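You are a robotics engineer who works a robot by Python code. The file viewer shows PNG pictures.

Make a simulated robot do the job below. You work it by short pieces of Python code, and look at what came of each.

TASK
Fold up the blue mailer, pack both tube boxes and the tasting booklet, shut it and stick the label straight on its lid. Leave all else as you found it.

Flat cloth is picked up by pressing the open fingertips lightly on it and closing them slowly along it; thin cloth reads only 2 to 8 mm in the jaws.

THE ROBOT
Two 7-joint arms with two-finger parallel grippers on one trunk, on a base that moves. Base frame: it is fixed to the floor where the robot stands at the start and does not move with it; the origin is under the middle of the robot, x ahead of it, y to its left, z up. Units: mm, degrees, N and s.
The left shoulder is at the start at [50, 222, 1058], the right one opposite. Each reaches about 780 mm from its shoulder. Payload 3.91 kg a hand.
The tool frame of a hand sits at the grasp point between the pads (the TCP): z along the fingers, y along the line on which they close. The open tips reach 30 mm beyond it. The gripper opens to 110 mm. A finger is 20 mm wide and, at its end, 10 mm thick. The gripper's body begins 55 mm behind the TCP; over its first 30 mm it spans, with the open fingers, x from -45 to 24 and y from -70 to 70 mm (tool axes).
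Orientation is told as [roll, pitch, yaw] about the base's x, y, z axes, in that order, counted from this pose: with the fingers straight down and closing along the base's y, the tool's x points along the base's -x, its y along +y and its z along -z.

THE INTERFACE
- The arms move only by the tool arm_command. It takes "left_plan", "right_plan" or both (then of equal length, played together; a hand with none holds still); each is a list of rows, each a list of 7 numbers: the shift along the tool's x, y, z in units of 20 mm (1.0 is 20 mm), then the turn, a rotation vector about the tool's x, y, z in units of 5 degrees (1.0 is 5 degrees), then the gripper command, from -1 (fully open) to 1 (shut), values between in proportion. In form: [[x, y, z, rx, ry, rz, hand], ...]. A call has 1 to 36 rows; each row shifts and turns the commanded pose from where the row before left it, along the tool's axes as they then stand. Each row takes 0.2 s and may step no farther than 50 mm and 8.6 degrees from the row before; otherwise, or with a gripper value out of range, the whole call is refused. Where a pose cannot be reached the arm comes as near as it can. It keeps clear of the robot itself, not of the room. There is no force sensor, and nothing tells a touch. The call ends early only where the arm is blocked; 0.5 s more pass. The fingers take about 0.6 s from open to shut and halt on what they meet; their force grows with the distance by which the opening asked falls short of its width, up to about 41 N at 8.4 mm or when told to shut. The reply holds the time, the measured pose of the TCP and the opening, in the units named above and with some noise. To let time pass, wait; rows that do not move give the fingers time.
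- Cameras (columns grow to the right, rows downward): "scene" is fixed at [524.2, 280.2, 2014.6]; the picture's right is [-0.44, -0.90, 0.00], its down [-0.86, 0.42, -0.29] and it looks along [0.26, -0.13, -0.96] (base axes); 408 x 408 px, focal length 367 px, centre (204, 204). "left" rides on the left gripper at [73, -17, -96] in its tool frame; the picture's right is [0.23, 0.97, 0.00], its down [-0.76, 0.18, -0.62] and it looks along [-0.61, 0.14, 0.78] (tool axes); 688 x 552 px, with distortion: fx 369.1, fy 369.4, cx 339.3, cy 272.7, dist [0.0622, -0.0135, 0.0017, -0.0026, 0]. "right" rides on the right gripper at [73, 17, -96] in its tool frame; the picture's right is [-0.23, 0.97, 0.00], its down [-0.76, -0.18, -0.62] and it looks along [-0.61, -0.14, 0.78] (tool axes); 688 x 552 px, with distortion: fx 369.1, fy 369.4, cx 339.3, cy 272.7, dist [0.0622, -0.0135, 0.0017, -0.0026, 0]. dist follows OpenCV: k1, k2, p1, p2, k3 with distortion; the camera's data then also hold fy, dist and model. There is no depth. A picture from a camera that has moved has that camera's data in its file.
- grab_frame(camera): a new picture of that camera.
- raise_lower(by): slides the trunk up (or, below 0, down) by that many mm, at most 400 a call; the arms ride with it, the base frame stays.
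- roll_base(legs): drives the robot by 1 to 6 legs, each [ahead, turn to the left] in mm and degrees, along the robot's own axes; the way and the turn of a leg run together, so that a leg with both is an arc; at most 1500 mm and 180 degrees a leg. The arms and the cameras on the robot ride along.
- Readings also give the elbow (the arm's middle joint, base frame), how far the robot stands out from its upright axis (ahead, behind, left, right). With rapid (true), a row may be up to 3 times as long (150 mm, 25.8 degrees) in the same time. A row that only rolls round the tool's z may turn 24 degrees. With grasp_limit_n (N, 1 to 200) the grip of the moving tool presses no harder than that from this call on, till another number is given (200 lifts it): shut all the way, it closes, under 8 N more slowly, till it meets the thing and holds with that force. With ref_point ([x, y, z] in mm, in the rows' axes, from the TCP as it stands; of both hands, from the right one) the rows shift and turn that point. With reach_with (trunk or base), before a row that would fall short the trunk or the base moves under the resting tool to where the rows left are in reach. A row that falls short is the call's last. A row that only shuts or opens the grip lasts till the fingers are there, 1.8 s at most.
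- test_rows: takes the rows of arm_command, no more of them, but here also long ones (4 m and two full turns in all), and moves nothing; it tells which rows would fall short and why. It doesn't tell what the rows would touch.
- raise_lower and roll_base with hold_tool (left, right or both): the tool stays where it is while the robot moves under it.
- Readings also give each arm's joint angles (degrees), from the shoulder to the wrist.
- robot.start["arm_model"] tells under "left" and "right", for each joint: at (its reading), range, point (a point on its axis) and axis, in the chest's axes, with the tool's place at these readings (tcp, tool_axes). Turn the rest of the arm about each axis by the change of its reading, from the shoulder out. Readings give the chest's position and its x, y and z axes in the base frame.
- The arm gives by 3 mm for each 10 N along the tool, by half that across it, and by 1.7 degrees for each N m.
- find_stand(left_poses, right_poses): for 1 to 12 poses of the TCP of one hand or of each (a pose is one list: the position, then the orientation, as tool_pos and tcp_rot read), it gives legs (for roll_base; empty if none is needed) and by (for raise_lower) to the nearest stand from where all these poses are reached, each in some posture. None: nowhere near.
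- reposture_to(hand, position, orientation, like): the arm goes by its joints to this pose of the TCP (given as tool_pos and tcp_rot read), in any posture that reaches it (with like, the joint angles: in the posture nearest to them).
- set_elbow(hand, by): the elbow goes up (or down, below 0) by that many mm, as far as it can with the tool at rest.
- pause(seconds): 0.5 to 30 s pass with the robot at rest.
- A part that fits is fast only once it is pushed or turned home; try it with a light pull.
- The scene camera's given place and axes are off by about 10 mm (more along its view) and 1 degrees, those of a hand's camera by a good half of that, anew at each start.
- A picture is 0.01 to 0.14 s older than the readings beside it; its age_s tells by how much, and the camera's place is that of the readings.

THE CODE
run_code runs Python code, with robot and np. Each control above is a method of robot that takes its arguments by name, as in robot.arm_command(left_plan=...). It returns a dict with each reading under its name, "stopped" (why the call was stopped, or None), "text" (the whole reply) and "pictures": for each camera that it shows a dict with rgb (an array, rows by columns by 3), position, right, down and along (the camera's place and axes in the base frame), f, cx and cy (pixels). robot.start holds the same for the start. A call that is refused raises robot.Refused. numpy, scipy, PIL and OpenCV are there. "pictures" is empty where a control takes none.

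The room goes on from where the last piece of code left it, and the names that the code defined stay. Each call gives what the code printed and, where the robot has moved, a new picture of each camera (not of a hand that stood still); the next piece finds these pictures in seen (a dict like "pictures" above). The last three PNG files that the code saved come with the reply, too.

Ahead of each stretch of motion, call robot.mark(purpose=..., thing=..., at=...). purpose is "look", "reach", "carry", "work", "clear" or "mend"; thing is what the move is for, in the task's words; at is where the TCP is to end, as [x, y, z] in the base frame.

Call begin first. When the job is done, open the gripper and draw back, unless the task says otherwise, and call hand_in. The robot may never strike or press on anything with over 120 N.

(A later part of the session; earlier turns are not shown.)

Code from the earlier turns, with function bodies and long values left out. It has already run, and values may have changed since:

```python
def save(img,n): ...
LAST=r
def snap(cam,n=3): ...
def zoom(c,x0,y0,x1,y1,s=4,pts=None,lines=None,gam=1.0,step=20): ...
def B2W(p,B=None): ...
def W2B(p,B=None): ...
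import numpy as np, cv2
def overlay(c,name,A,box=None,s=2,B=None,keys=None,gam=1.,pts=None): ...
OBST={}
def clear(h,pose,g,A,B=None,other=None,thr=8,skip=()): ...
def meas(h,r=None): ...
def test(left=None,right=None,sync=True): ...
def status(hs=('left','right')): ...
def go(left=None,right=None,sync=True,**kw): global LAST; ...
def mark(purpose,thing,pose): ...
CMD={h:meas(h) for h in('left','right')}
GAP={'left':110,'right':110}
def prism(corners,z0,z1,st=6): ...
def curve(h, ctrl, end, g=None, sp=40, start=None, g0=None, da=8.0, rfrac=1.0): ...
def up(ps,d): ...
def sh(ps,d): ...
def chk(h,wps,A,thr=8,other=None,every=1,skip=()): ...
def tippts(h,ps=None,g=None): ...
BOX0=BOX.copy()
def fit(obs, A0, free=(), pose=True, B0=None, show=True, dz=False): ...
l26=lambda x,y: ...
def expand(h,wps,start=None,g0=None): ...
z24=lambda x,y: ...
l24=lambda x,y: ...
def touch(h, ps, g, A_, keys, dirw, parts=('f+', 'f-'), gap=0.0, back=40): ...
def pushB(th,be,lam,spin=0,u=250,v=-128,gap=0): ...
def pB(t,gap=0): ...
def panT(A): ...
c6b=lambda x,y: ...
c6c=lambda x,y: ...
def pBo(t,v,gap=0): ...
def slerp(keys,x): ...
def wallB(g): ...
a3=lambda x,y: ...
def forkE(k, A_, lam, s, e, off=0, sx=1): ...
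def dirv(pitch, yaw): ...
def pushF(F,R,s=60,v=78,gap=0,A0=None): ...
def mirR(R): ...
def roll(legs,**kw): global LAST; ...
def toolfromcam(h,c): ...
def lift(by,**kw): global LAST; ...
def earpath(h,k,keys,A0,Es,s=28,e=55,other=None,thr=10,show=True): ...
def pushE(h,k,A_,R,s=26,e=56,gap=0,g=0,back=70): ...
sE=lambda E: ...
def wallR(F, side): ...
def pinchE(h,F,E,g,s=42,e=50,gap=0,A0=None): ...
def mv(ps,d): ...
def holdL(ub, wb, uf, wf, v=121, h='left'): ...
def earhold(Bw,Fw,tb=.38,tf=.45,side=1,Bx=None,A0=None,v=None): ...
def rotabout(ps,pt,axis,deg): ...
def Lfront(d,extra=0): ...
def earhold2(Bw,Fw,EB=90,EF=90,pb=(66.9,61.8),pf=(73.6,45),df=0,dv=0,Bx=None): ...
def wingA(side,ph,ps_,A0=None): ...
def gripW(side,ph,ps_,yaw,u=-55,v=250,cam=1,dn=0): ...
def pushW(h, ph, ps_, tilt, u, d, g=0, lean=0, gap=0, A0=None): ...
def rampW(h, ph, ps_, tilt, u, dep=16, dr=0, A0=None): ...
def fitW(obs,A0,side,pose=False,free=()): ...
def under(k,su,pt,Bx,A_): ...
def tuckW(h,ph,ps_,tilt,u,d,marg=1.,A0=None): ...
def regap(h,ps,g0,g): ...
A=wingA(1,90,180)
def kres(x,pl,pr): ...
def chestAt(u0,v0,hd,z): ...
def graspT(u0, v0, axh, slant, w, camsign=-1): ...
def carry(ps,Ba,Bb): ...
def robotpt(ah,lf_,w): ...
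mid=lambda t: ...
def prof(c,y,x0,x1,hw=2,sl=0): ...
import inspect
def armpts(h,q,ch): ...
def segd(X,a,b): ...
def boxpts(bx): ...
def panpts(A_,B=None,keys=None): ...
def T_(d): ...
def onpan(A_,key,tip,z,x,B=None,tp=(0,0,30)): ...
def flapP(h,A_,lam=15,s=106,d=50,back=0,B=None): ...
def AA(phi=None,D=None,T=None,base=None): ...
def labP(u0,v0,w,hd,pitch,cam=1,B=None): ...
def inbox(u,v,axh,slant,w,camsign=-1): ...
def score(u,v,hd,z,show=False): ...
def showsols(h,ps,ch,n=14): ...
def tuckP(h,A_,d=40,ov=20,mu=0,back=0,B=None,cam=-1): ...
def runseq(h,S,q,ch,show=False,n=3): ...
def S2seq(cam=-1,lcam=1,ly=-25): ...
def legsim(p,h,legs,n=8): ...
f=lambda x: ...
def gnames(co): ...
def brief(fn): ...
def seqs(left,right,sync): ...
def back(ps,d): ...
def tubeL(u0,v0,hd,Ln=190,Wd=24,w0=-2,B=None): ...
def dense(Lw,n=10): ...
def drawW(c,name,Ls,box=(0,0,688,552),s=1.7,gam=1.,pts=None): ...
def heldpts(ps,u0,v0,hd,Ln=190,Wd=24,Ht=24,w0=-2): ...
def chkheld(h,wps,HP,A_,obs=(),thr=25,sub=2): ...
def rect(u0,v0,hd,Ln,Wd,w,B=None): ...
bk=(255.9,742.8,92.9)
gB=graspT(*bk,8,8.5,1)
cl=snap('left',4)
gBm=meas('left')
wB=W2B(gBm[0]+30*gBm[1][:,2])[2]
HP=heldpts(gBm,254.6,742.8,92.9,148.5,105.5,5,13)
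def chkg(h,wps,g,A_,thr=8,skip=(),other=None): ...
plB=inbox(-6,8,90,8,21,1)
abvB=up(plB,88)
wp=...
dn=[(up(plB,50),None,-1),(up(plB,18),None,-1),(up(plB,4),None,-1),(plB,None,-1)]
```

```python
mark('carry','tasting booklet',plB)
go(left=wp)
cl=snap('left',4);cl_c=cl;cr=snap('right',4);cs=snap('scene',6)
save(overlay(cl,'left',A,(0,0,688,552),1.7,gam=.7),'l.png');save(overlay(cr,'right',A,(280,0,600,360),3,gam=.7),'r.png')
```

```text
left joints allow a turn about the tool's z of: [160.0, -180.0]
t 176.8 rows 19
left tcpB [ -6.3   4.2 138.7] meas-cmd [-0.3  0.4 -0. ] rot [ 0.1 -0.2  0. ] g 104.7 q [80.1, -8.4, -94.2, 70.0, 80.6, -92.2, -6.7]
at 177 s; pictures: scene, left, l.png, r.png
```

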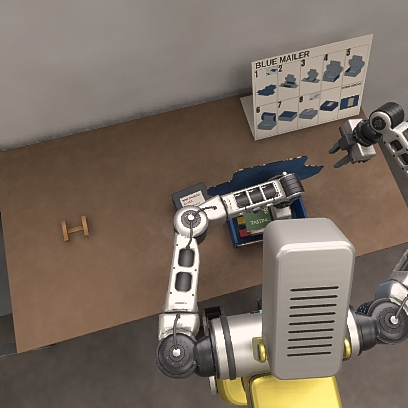

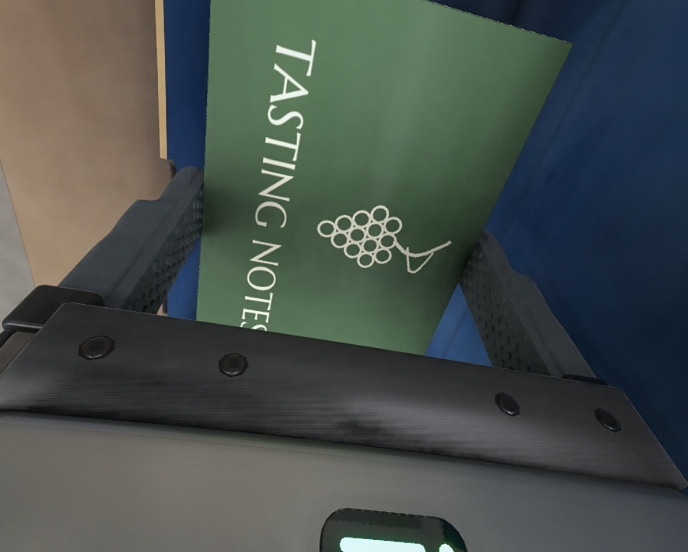

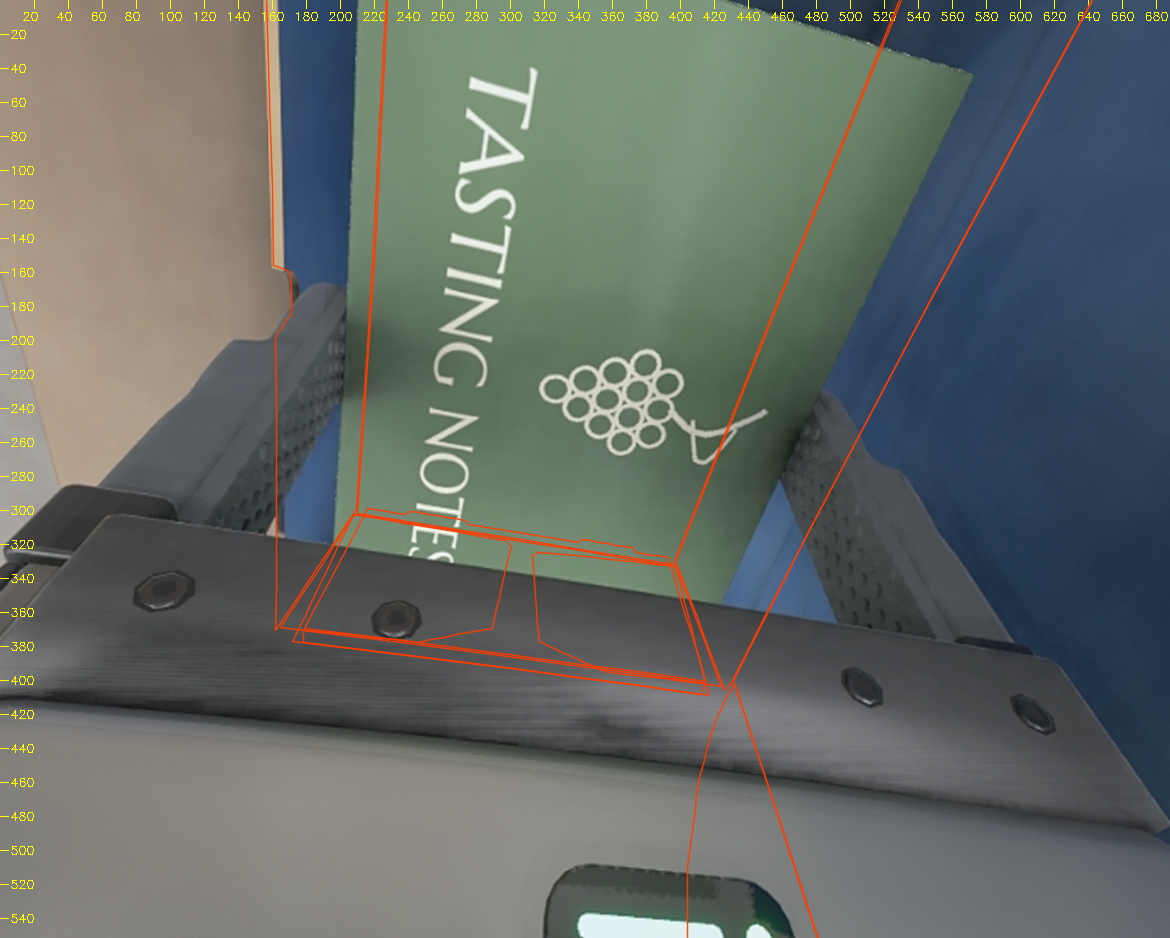

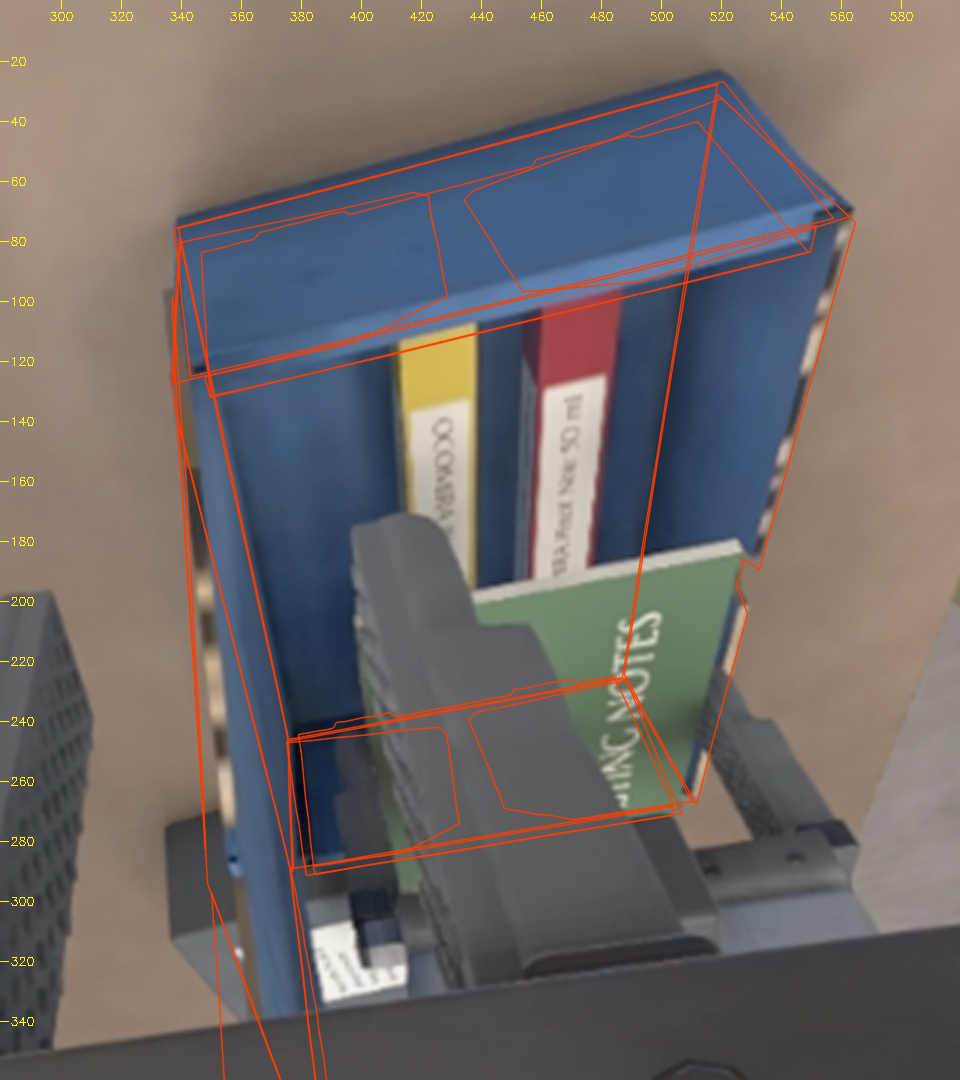

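```python
plB=inbox(-5,6,90,8,21.3,1)
dn=[(up(plB,50),None,-1),(up(plB,18),None,-1),(up(plB,4),None,-1),(plB,None,-1)]
waitL=sh(flapP('left',AA(0,0),back=70),(-15,15,0))
o1=[(up(plB,20),110,-1),(up(plB,65),110,-1)]
out=curve('left',[B2W([-10,5,200]),B2W([-30,120,285])],waitL,36,sp=48,start=up(plB,65),g0=110)
sv=CMD['left'],GAP['left'];CMD['left'],GAP['left']=plB,110;chk('left',o1+out,A,thr=14);CMD['left'],GAP['left']=sv
test(left=dn+o1+out)
mark('carry','tasting booklet',plB)
ok=go(left=dn)
cl=snap('left',3);cr=snap('right',4)
save(zoom(cr,280,0,600,360,3,gam=.7),'r.png')
```

```text
left 0 {'f-:F': 10.5}
13 rows: every row is in reach
left joints allow a turn about the tool's z of: [160.0, -190.0]
t 178.1 rows 4
left tcpB [-5.2  0.4 50. ] meas-cmd [-0.2 -1.4 -1. ] rot [ 0.1 -0.2  0. ] g 104.7 q [72.0, -11.7, -101.2, 60.4, 76.2, -83.1, -10.2]
at 178 s; pictures: scene, left, r.png
```

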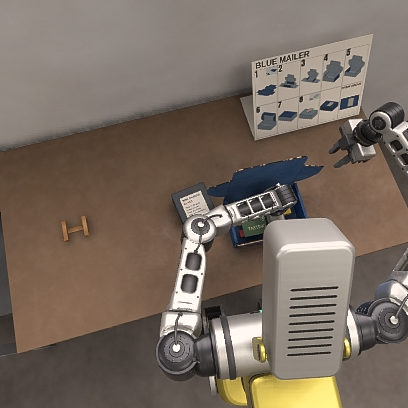

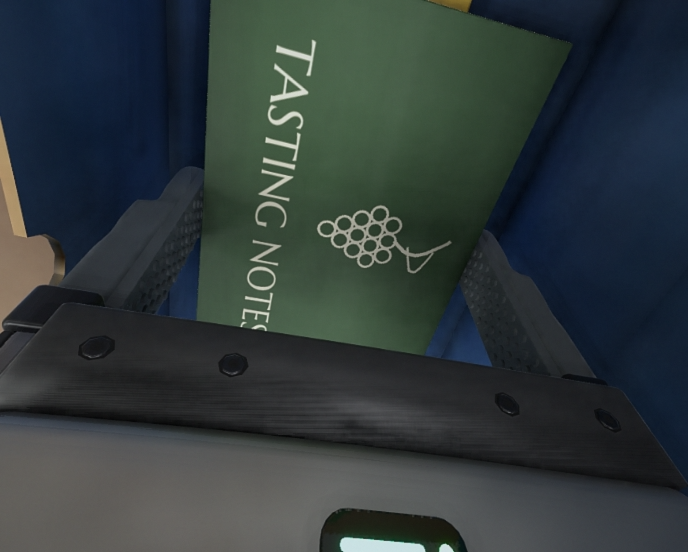

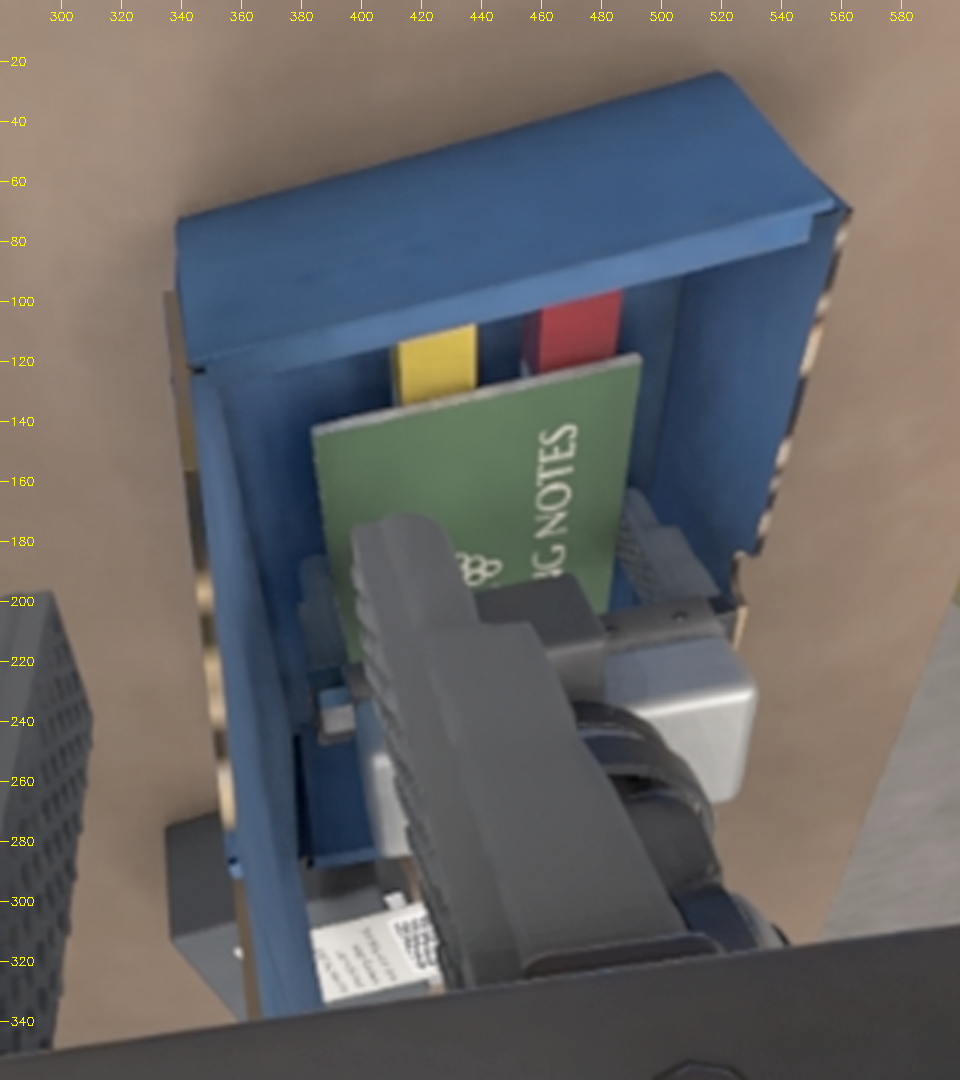

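```python
mark('clear','tasting booklet',waitL)
go(left=[(None,110,-1)]+o1+out)
cl=snap('left',5);cl_d=cl;cr=snap('right',5);cr_d=cr;cs=snap('scene',8);cs_d=cs
save(overlay(cl,'left',A,(0,0,688,400),2,gam=.7),'l.png');save(overlay(cs,'scene',A,(190,130,350,270),6),'s.png')
```

```text
left joints allow a turn about the tool's z of: [140.0, -200.0]
t 181.0 rows 10
left tcpB [ 69.7 204.9 281.2] meas-cmd [-1.8 -0.5 -1.1] rot [ 0.1 -0.1 -0.1] g 79.8 q [87.5, 37.4, -75.4, 94.9, 96.2, -90.0, -28.1]
at 184 s; pictures: scene, left, l.png, s.png
```

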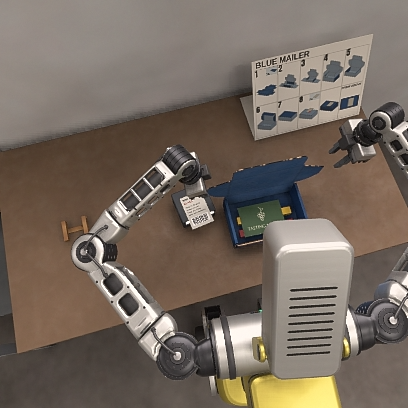

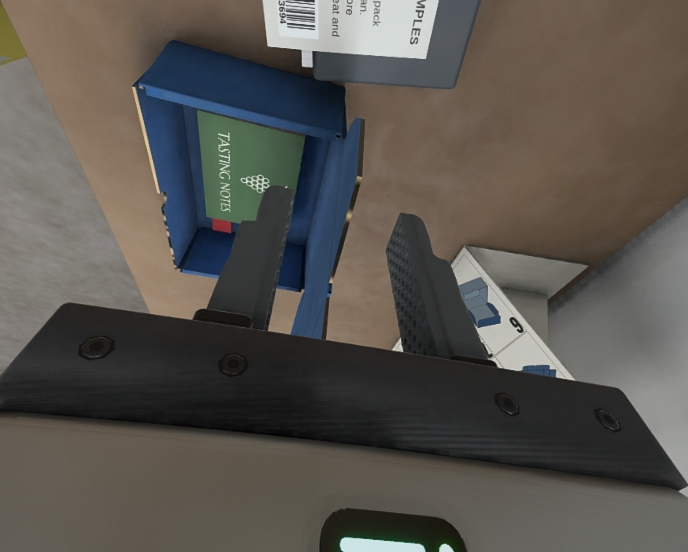

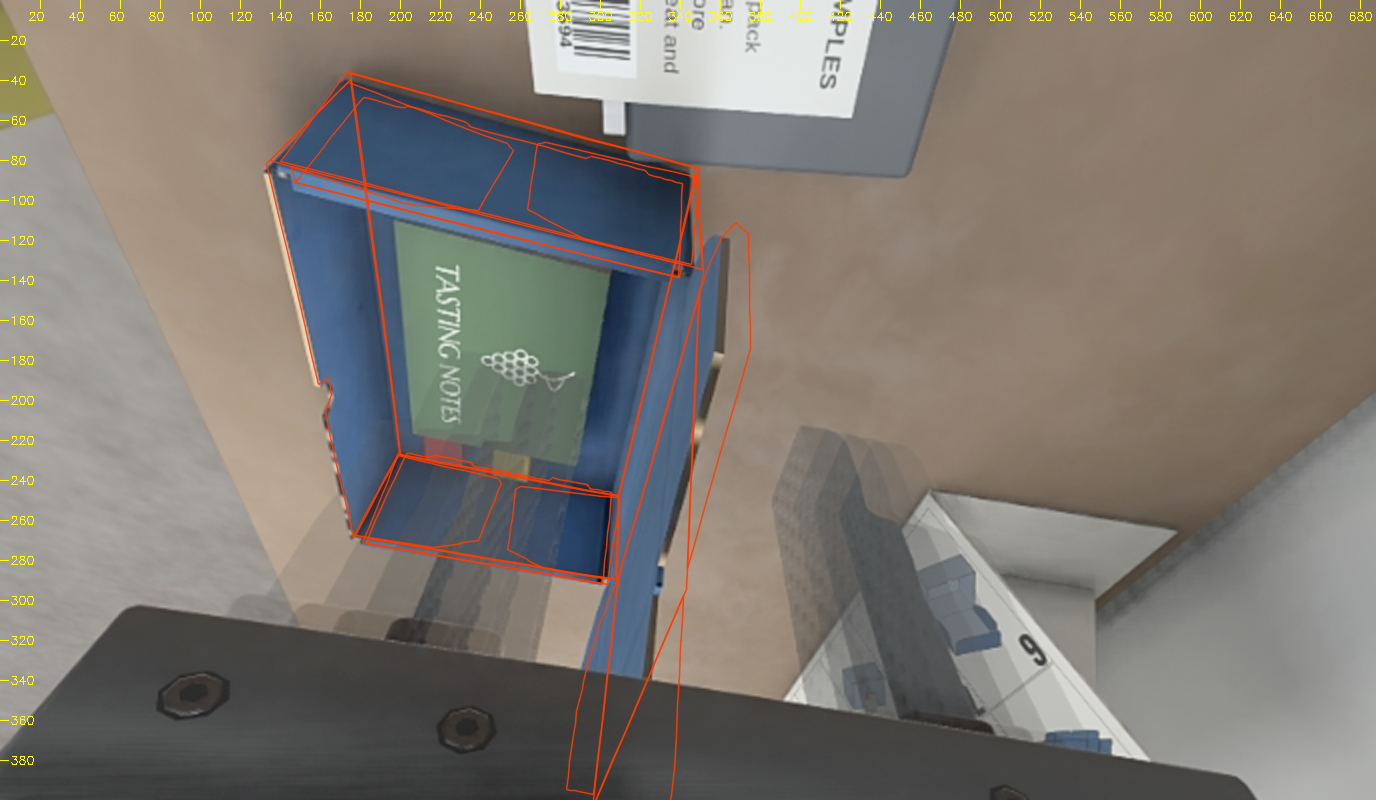

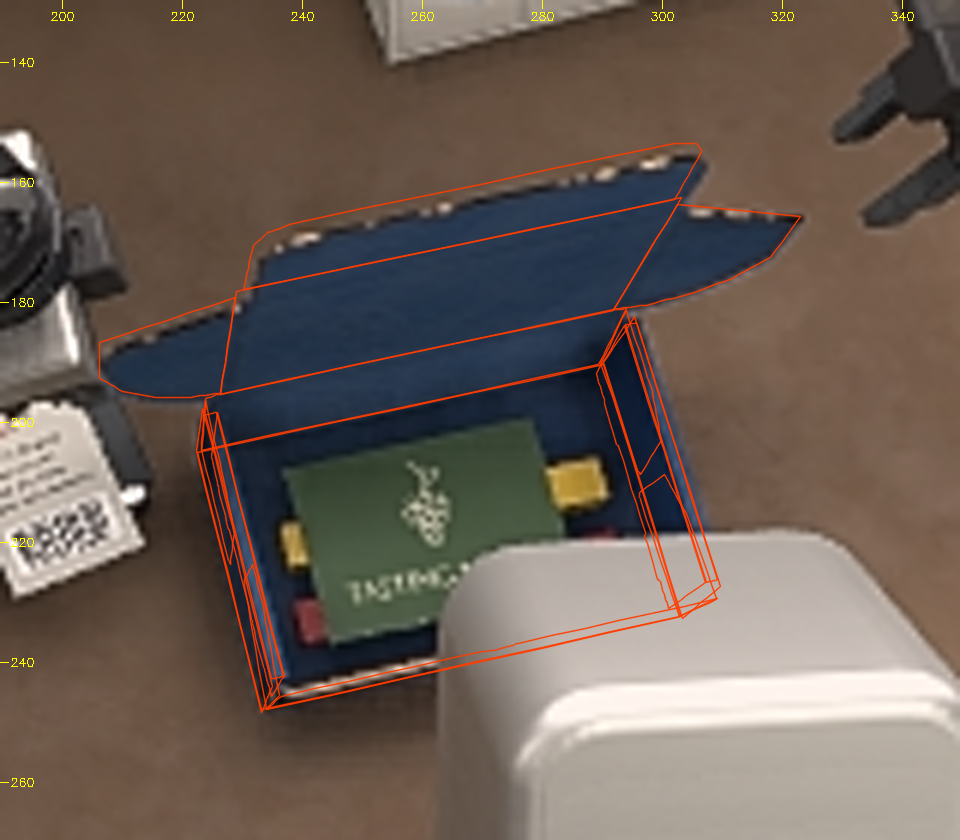

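```python
cl=snap('left',6);cl_d=cl
save(zoom(cl,120,20,400,360,4,gam=.65,step=10),'l.png');save(zoom(cr_d,310,10,590,350,4,gam=.65,step=10),'r.png')
```

```text
at 184 s; pictures: l.png, r.png
```

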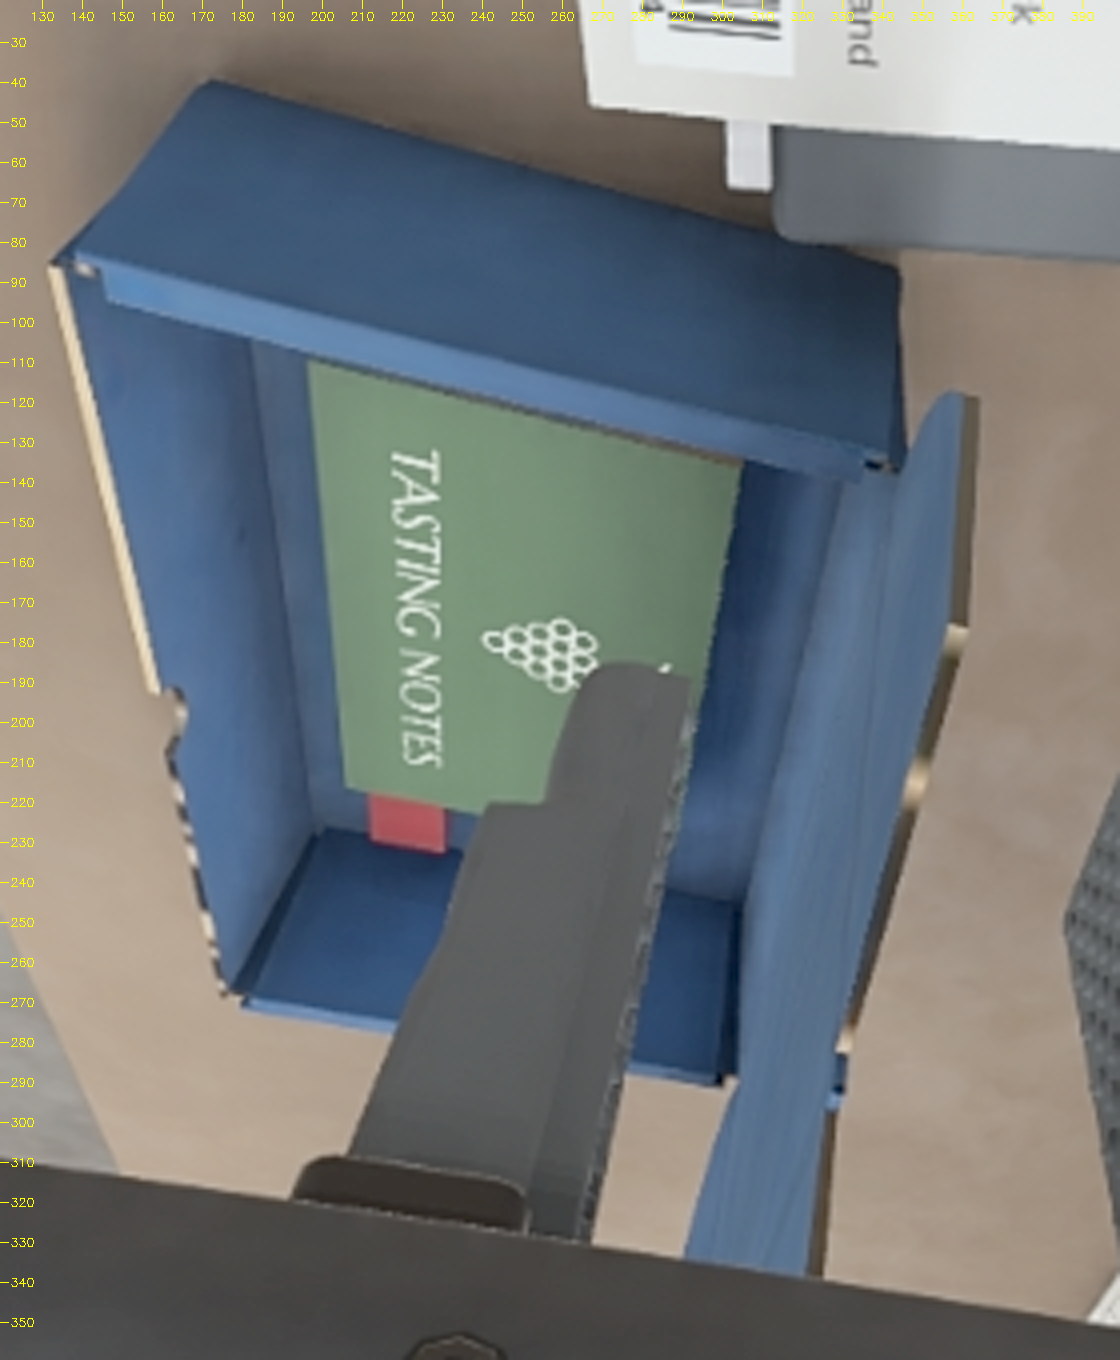

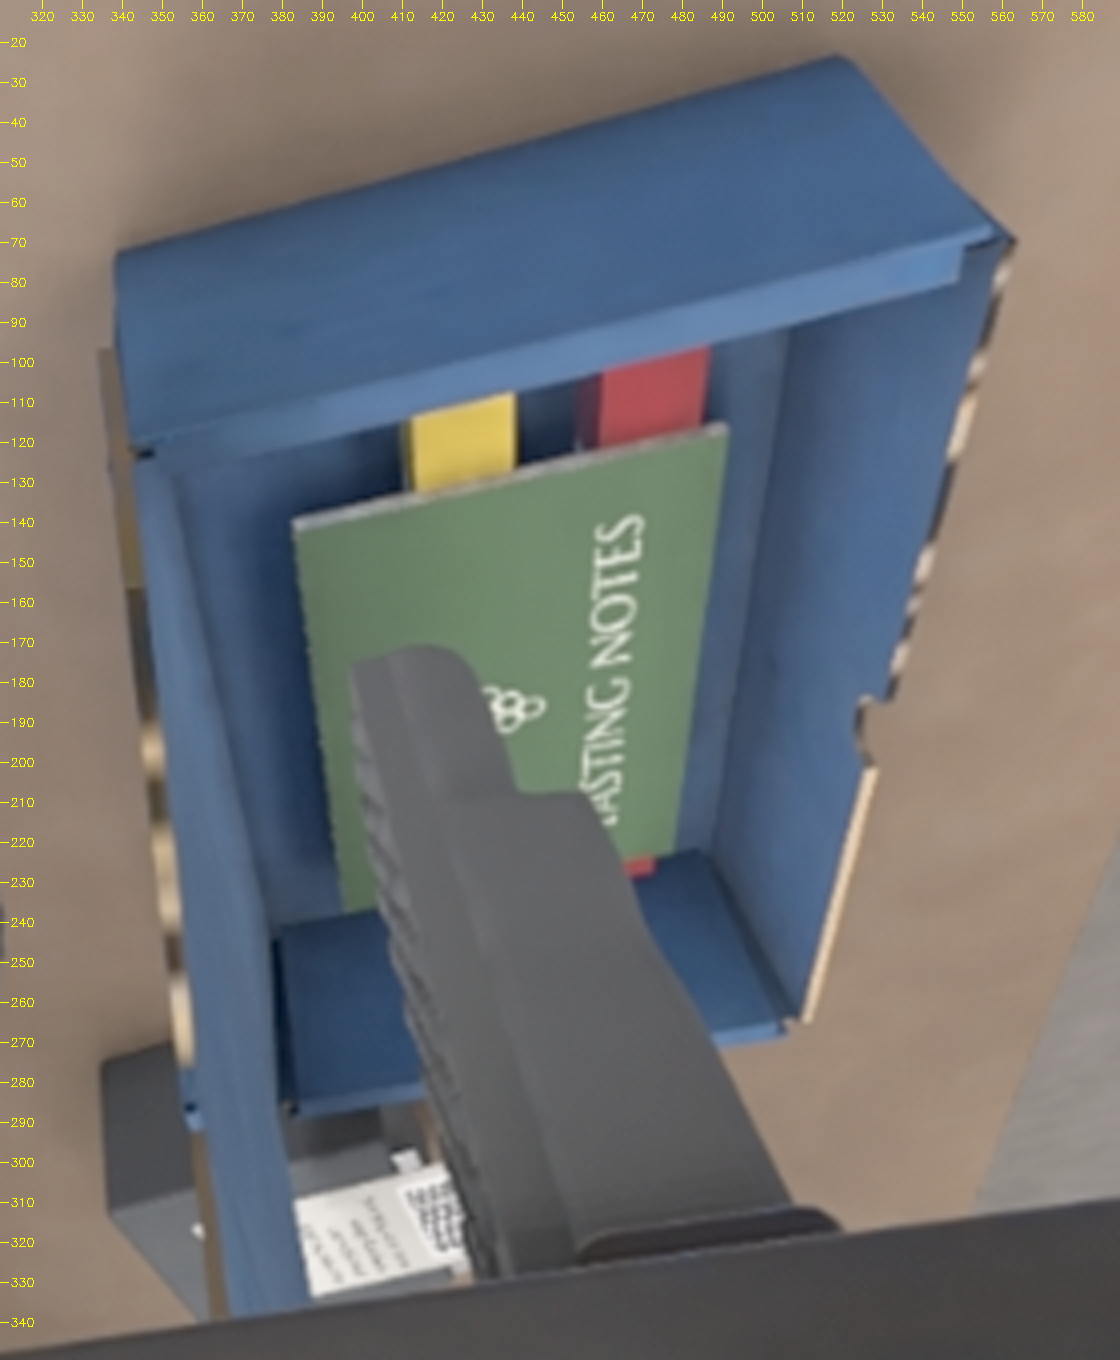

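```python
oL=[('left',cl_d,*o) for o in [('F',-157.7,122.6,(133.6,86.6)),('F',-157.7,-122.6,(175.6,268.1)),('F',-157.7,10,(158.1,192.6)),('Sl',-76.5,211,(146.1,94.6),-2),('Sl',76.5,211,(335.1,140.6),-2),
 ('Dl',228,184,(362.4,118.9)),('Dl',281.5,184,(359.1,176.1)),('Dl',305,114.5,(330.9,282.6)),('lid',313,114.5,(328.4,294.6)),('Ol',-80.4,125.3,(171.6,39.6),-2),('Ol',80.4,125.3,(344.6,86.6),-2)]]
oR=[('right',cr_d,*o) for o in [('F',-157.7,-122.6,(562.1,70.1)),('F',-157.7,122.6,(511.1,264.6)),('F',-157.7,-10,(531.6,184.6)),('F',-157.7,10,(527.6,201.6)),('Sr',-76.5,-211,(549.1,79.6),-2),
 ('Dr',228,-184,(335.9,96.9)),('Dr',281.5,-184,(343.4,156.6)),('Dr',305,-114.5,(356.4,276.1)),('lid',313,-114.5,(358.9,291.6)),('Or',-80.4,-125.3,(520.4,23.4),-2),('Or',80.4,-125.3,(338.6,73.4),-2)]]
BL_,AL_=fit(oL,A,free=['F','B','lid','Dl'],dz=True)
BR_,AR_=fit(oR,A,free=['F','B','lid','Dr'],dz=True)
BB_,AB_=fit(oL+oR,A,free=['F','B','lid','Dl','Dr'])
BB2,AB2=fit(oL+oR,A,free=['F','B','lid','Dl','Dr'],dz=True)
```

```text
box [725.92 -43.82 778.92 -12.46] shift in box frame [-2.8 -5.7 -3.1] {'B': 85.3, 'lid': 5.0, 'Dr': 9.8, 'EBr': 90.0, 'EBl': 89.2, 'F': 84.7, 'EFl': 93.6, 'EFr': 93.0, 'Or': 90.0, 'Sr': 90.0, 'Ir': 90.0, 'Ol': 90.0, 'Sl': 90.0, 'Il': 90.0, 'Dl': 0.1} res [0.6 0.3 0.8 0.7 1.3 1.  0.3 0.7 1.6 1.1 1.1]
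box [728.52 -39.45 778.6  -12.15] shift in box frame [-1.2 -0.9 -3.4] {'B': 85.1, 'lid': 5.5, 'Dr': 6.8, 'EBr': 90.0, 'EBl': 89.2, 'F': 85.1, 'EFl': 93.6, 'EFr': 93.0, 'Or': 90.0, 'Sr': 90.0, 'Ir': 90.0, 'Ol': 90.0, 'Sl': 90.0, 'Il': 90.0} res [0.2 0.6 1.7 0.6 0.5 1.7 0.2 0.8 3.9 1.3 1. ]
box [728.61 -41.92 782.   -12.04] shift in box frame [-0.6 -3.3  0. ] {'B': 85.6, 'lid': 5.3, 'Dr': 7.0, 'EBr': 90.0, 'EBl': 89.2, 'F': 85.2, 'EFl': 93.6, 'EFr': 93.0, 'Or': 90.0, 'Sr': 90.0, 'Ir': 90.0, 'Ol': 90.0, 'Sl': 90.0, 'Il': 90.0, 'Dl': 0.2} res [0.3 2.2 2.1 0.9 1.6 0.8 1.3 1.4 0.8 1.4 3.  1.4 1.7 2.2 0.9 1.7 1.  0.2 3.2 1.2 2.7 2.3]
box [728.58 -41.9  781.66 -12.05] shift in box frame [-0.6 -3.3 -0.3] {'B': 85.9, 'lid': 4.7, 'Dr': 6.9, 'EBr': 90.0, 'EBl': 89.2, 'F': 85.2, 'EFl': 93.6, 'EFr': 93.0, 'Or': 90.0, 'Sr': 90.0, 'Ir': 90.0, 'Ol': 90.0, 'Sl': 90.0, 'Il': 90.0, 'Dl': 0.1} res [0.5 2.2 2.2 0.6 1.6 1.1 1.7 1.  0.8 1.6 3.  1.3 1.4 1.9 0.9 1.6 0.7 0.2 2.8 1.6 2.9 2.3]
at 184 s; pictures: none, as the robot has not moved
```

```python
BOX=BB_.copy();BT=BOX.copy();A=dict(AB_);A['T']=0
OBST['book']=B2W(boxpts([((-57,-70,24),(49,80,29))]))
phi0=A['B']+A['lid']-90;print('phi0',phi0)
def AF(t,phi=None,D1=100,T=0):
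    a=AA(phi0 if phi is None else phi,T=T);a['Dl']=A['Dl']+(D1-A['Dl'])*t;a['Dr']=A['Dr']+(D1-A['Dr'])*t;return a
FL=[AF(t) for t in np.arange(1,13)/13]+[AF(1,phi0+2)]+[AF(1,p_) for p_ in (9,16,24,31,38,45)]
for a_ in [AF(0)]+FL[1::2]+[FL[-1]]:
    pl,pr=flapP('left',a_),flapP('right',a_)
    print(round(a_['Dl']),round(a_['B']+a_['lid']-90),clear('left',pl,2,a_,thr=14,skip=('Dl',),other=(pr,2)),clear('right',pr,2,a_,thr=14,skip=('Dr',)))
b=LAST['robot x, y, heading'];pb=W2B([b[0],b[1],782],BOX0);hb=b[2]-BOX0[3];print(pb,hb,LAST['chest position'])
def Lseq(phi=45,mu=0):
    return [CMD['left'],flapP('left',AF(0)),flapP('left',AF(.5)),flapP('left',AF(1)),flapP('left',AF(1,phi)),
       tuckP('left',AA(phi,90,0),back=40,mu=mu),tuckP('left',AA(phi,90,0),mu=mu),tuckP('left',AA(phi+3,90,50),mu=mu),tuckP('left',AA(57,90,98),mu=mu),tuckP('left',AA(76,90,98),mu=mu)]
Rseq=[CMD['right'],flapP('right',AF(0)),flapP('right',AF(.5)),flapP('right',AF(1)),flapP('right',AF(1,45))]
for bk_ in (0,50,70,90):
    ch=chestAt(pb[0]-bk_*np.cos(np.radians(hb)),pb[1]-bk_*np.sin(np.radians(hb)),hb,LAST['chest position'][2])
    print(bk_,'L',runseq('left',Lseq(),np.array(LAST['left_joint angles']),ch,show=bk_==70)[0],'\n   R',runseq('right',Rseq,np.array(LAST['right_joint angles']),ch,show=bk_==70)[0])
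```

```text
phi0 0.8114851931158
0 1 {} {}
16 1 {} {}
31 1 {} {}
46 1 {} {}
62 1 {} {}
77 1 {} {}
92 1 {} {}
100 9 {} {}
100 24 {} {}
100 38 {} {}
100 45 {} {}
[-284.81999586  251.11616122    0.        ] -7.05925513255662 [358.3, 170.5, 1186.4]
0 L 28(j6) 37(j6) 36(j4) 30(j6) 2(j6) 12(j3) 17(j3) 25(j3) 25(j3) 24(j3) 
   R 20(j6) 33(j6) 38(j4) 31(j4) 5(j4)
50 L 27(j6) 36(j6) 39(j6) 30(j6) 9(j6) 11(j3) 14(j3) 24(j3) 24(j3) 23(j3) 
   R 19(j6) 32(j6) 40(j6) 34(j6) 13(j4)
   left [ 92.  29. -81.  71.  98. -89. -42.] 0.0 elbow [  6. 564. 416.] wrist [203. 359. 466.]
   left [ 87.  23. -86.  67.  96. -80. -42.] 0.0 elbow [ 13. 535. 392.] wrist [208. 322. 398.]
   left [ 89.  27. -90.  90.  81. -76.  29.] 0.0 elbow [  9. 553. 401.] wrist [125. 288. 397.]
   left [ 93.  12. -96.  83.  78. -84.  87.] 0.0 elbow [ 19. 479. 418.] wrist [ 97. 202. 397.]
   left [  75.   10. -112.  111.   13. -103.  125.] 0.0 elbow [  7. 467. 318.] wrist [-93. 211. 230.]
   left [  96.   44. -136.  100. -133.  -50.  163.] 0.0 elbow [-30. 638. 412.] wrist [ 82. 458. 217.]
   left [  94.   38. -134.  100. -127.  -46.  159.] 0.0 elbow [-15. 613. 408.] wrist [ 80. 418. 217.]
   left [  81.   41. -124.   98. -137.  -42.  107.] 0.0 elbow [-26. 626. 358.] wrist [ 63. 419. 177.]
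   left [  74.   37. -123.   88. -139.  -47.   49.] 0.0 elbow [-23. 606. 325.] wrist [ 71. 418. 127.]
   left [  67.   33. -124.   79. -139.  -52.   27.] 0.0 elbow [-26. 588. 293.] wrist [ 63. 419.  77.]
   right [ 93.  36. -82.  50. 100. -97. -79.] 0.0 elbow [-109. -158.  421.] wrist [ 176. -150.  466.]
   right [ 88.  37. -86.  57. 101. -84. -69.] 0.0 elbow [-110. -160.  395.] wrist [ 175. -119.  398.]
   right [ 87.  48. -87.  86.  89. -75.  -4.] 0.0 elbow [-154. -202.  396.] wrist [104. -73. 397.]
   right [ 89.  42. -91.  95.  76. -81.  59.] 0.0 elbow [-129. -180.  402.] wrist [ 88.  10. 397.]
   right [ 56.  59. -93. 128.  -7. -67. 101.] 0.0 elbow [-230. -228.  309.] wrist [-101.   18.  230.]
70 L 26(j6) 35(j6) 39(j6) 31(j6) 12(j6) 9(j7) 13(j7) 23(j3) 24(j3) 23(j3) 
   R 18(j6) 31(j6) 40(j6) 34(j6) 16(j4)
90 L 25(j6) 34(j6) 39(j6) 31(j6) 16(j6) 7(j7) 10(j7) 23(j3) 23(j3) 23(j3) 
   R 17(j6) 29(j6) 40(j6) 35(j6) 20(j4)
at 184 s; pictures: none, as the robot has not moved
```

```python
mark('reach','dust flaps of the blue mailer',flapP('left',AF(0)))
r=roll([(-80,0)],hold_tool='both')
b=LAST['robot x, y, heading'];print(W2B([b[0],b[1],782],BOX0),b[2]-BOX0[3],LAST['chest position']);status()
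GAP['left']=36
cl=snap('left',5);cr=snap('right',5)
save(overlay(cl,'left',A,(120,20,420,360),3.5,gam=.7),'l.png');save(overlay(cr,'right',A,(280,10,580,350),3.5,gam=.7),'r.png')
```

```text
stopped None t 186.7 [281.8, 190.4, -16.5] [641.0, 293.0, 407.0, 444.0]
[-361.62361878  260.64734727    0.        ] -7.05925513255662 [283.4, 192.8, 1193.8]
left tcpB [ 73.3 206.5 281.3] meas-cmd [0. 0. 0.] rot [0. 0. 0.] g 38.0 q [88.1, 26.4, -75.6, 69.4, 93.9, -91.1, -42.8]
right tcpB [  71.3 -204.5  281.4] meas-cmd [0. 0. 0.] rot [0. 0. 0.] g 35.4 q [89.7, 35.6, -75.3, 47.4, 95.2, -98.6, -80.7]
at 187 s; pictures: scene, left, l.png, r.png
```

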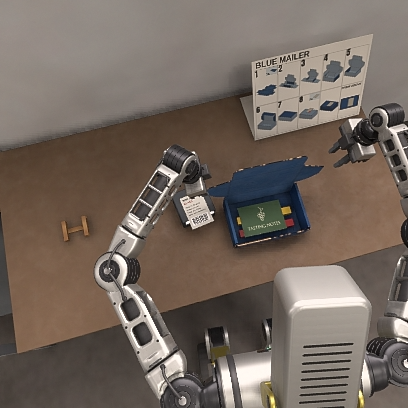

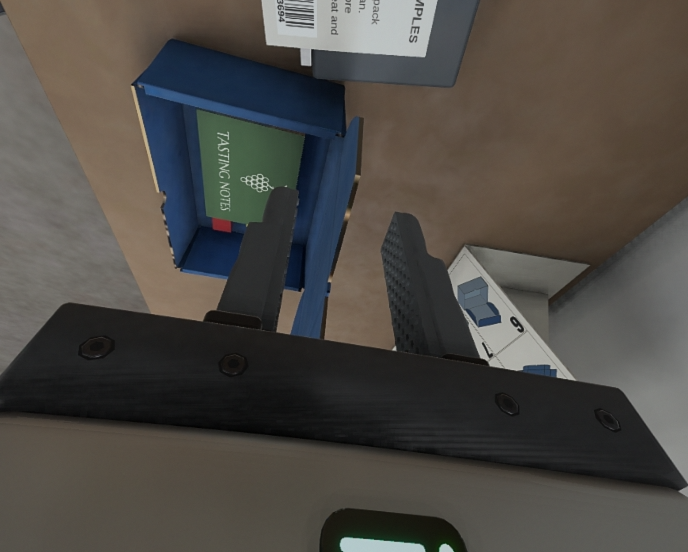

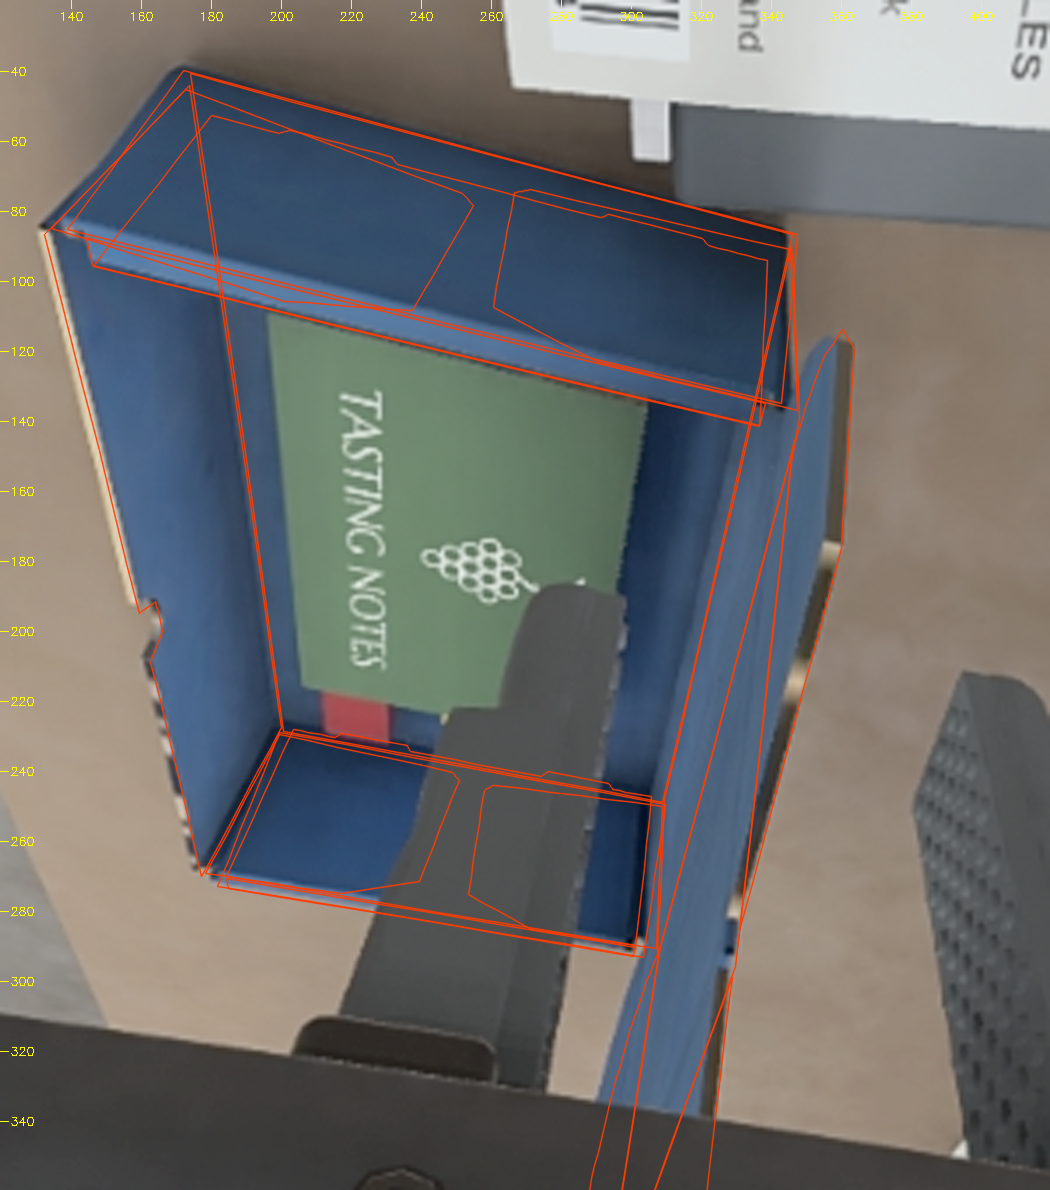

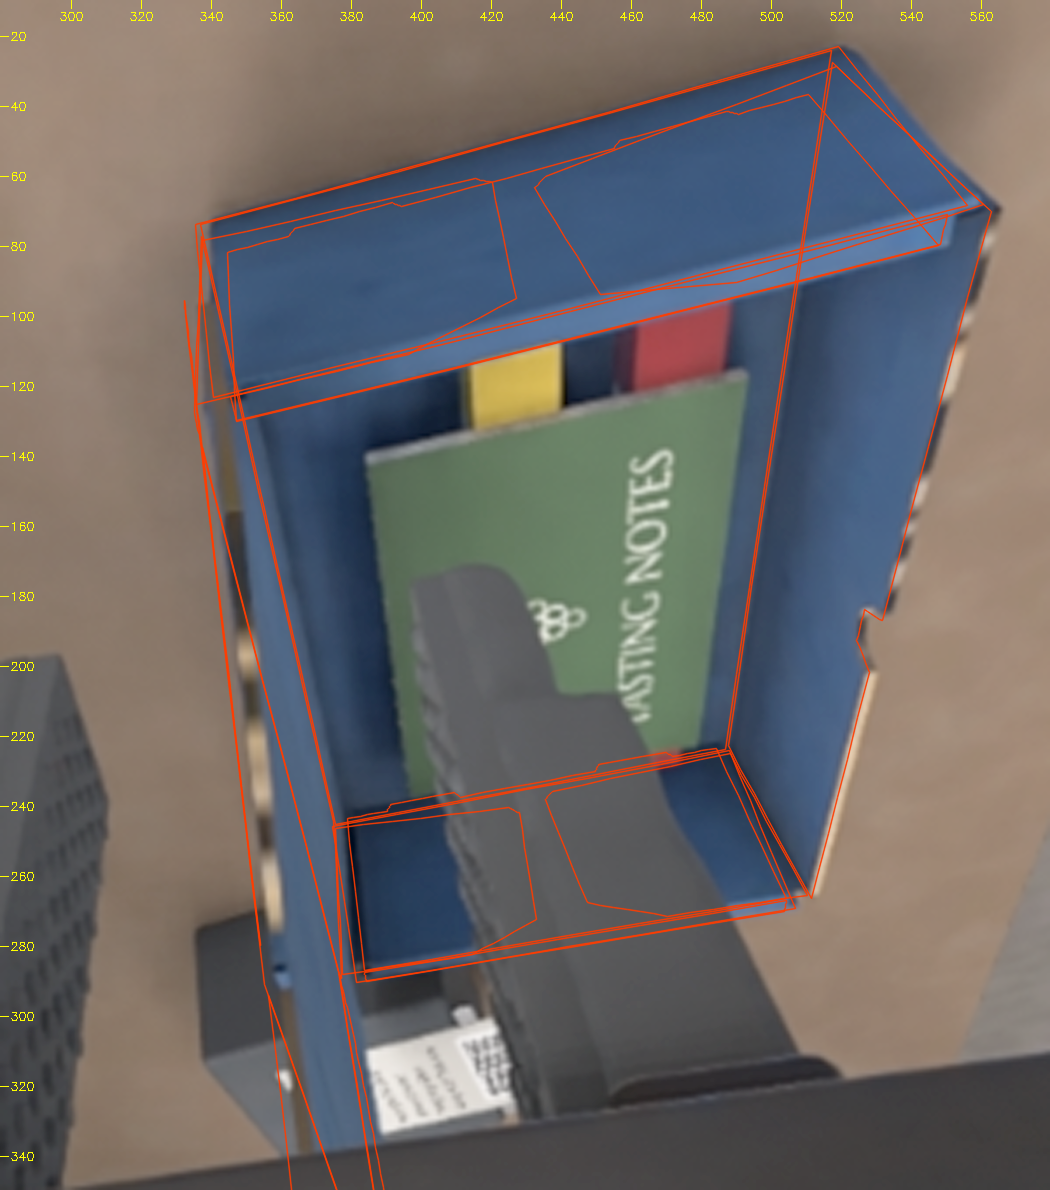

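```python
ap_={h:curve(h,[flapP(h,AF(0),back=45)[0]],flapP(h,AF(0)),20,sp=30,rfrac=.7) for h in('left','right')}
fl_={h:[(flapP(h,a_),0,-1) for a_ in FL] for h in('left','right')}
for h in ap_: chk(h,ap_[h],A,thr=6)
print([len(v) for v in ap_.values()],[len(expand(h,ap_[h]+fl_[h])) for h in ap_])
test(left=ap_['left']+fl_['left'],right=ap_['right']+fl_['right'])
```

```text
[3, 3] [22, 22]
22 rows: every row is in reach
at 187 s; pictures: scene
```

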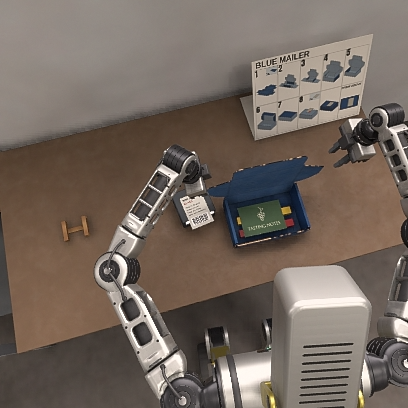

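```python
mark('reach','dust flaps of the blue mailer',flapP('left',AF(0)))
go(left=ap_['left'],right=ap_['right'],grasp_limit_n=200)
cl=snap('left',5);cr=snap('right',5);cl_e,cr_e=cl,cr
save(overlay(cl,'left',A,(60,0,480,380),3,gam=.7,pts=None),'l.png');save(overlay(cr,'right',A,(220,0,640,380),3,gam=.7),'r.png')
```

```text
left joints allow a turn about the tool's z of: [120.0, -210.0]
right joints allow a turn about the tool's z of: [240.0, -100.0]
t 188.3 rows 3
left tcpB [ 83.2 174.2 215.7] meas-cmd [-0.4  1.9  1. ] rot [-0.2  0.2 -0.3] g 20.5 q [81.9, 20.8, -77.5, 64.7, 88.8, -83.8, -43.2]
right tcpB [  77.5 -172.3  214.7] meas-cmd [ 0.7 -0.4  0.1] rot [-0.1  0.1 -0. ] g 20.4 q [81.6, 36.1, -74.9, 55.2, 92.4, -88.4, -69.4]
at 188 s; pictures: scene, right, left, l.png, r.png
```

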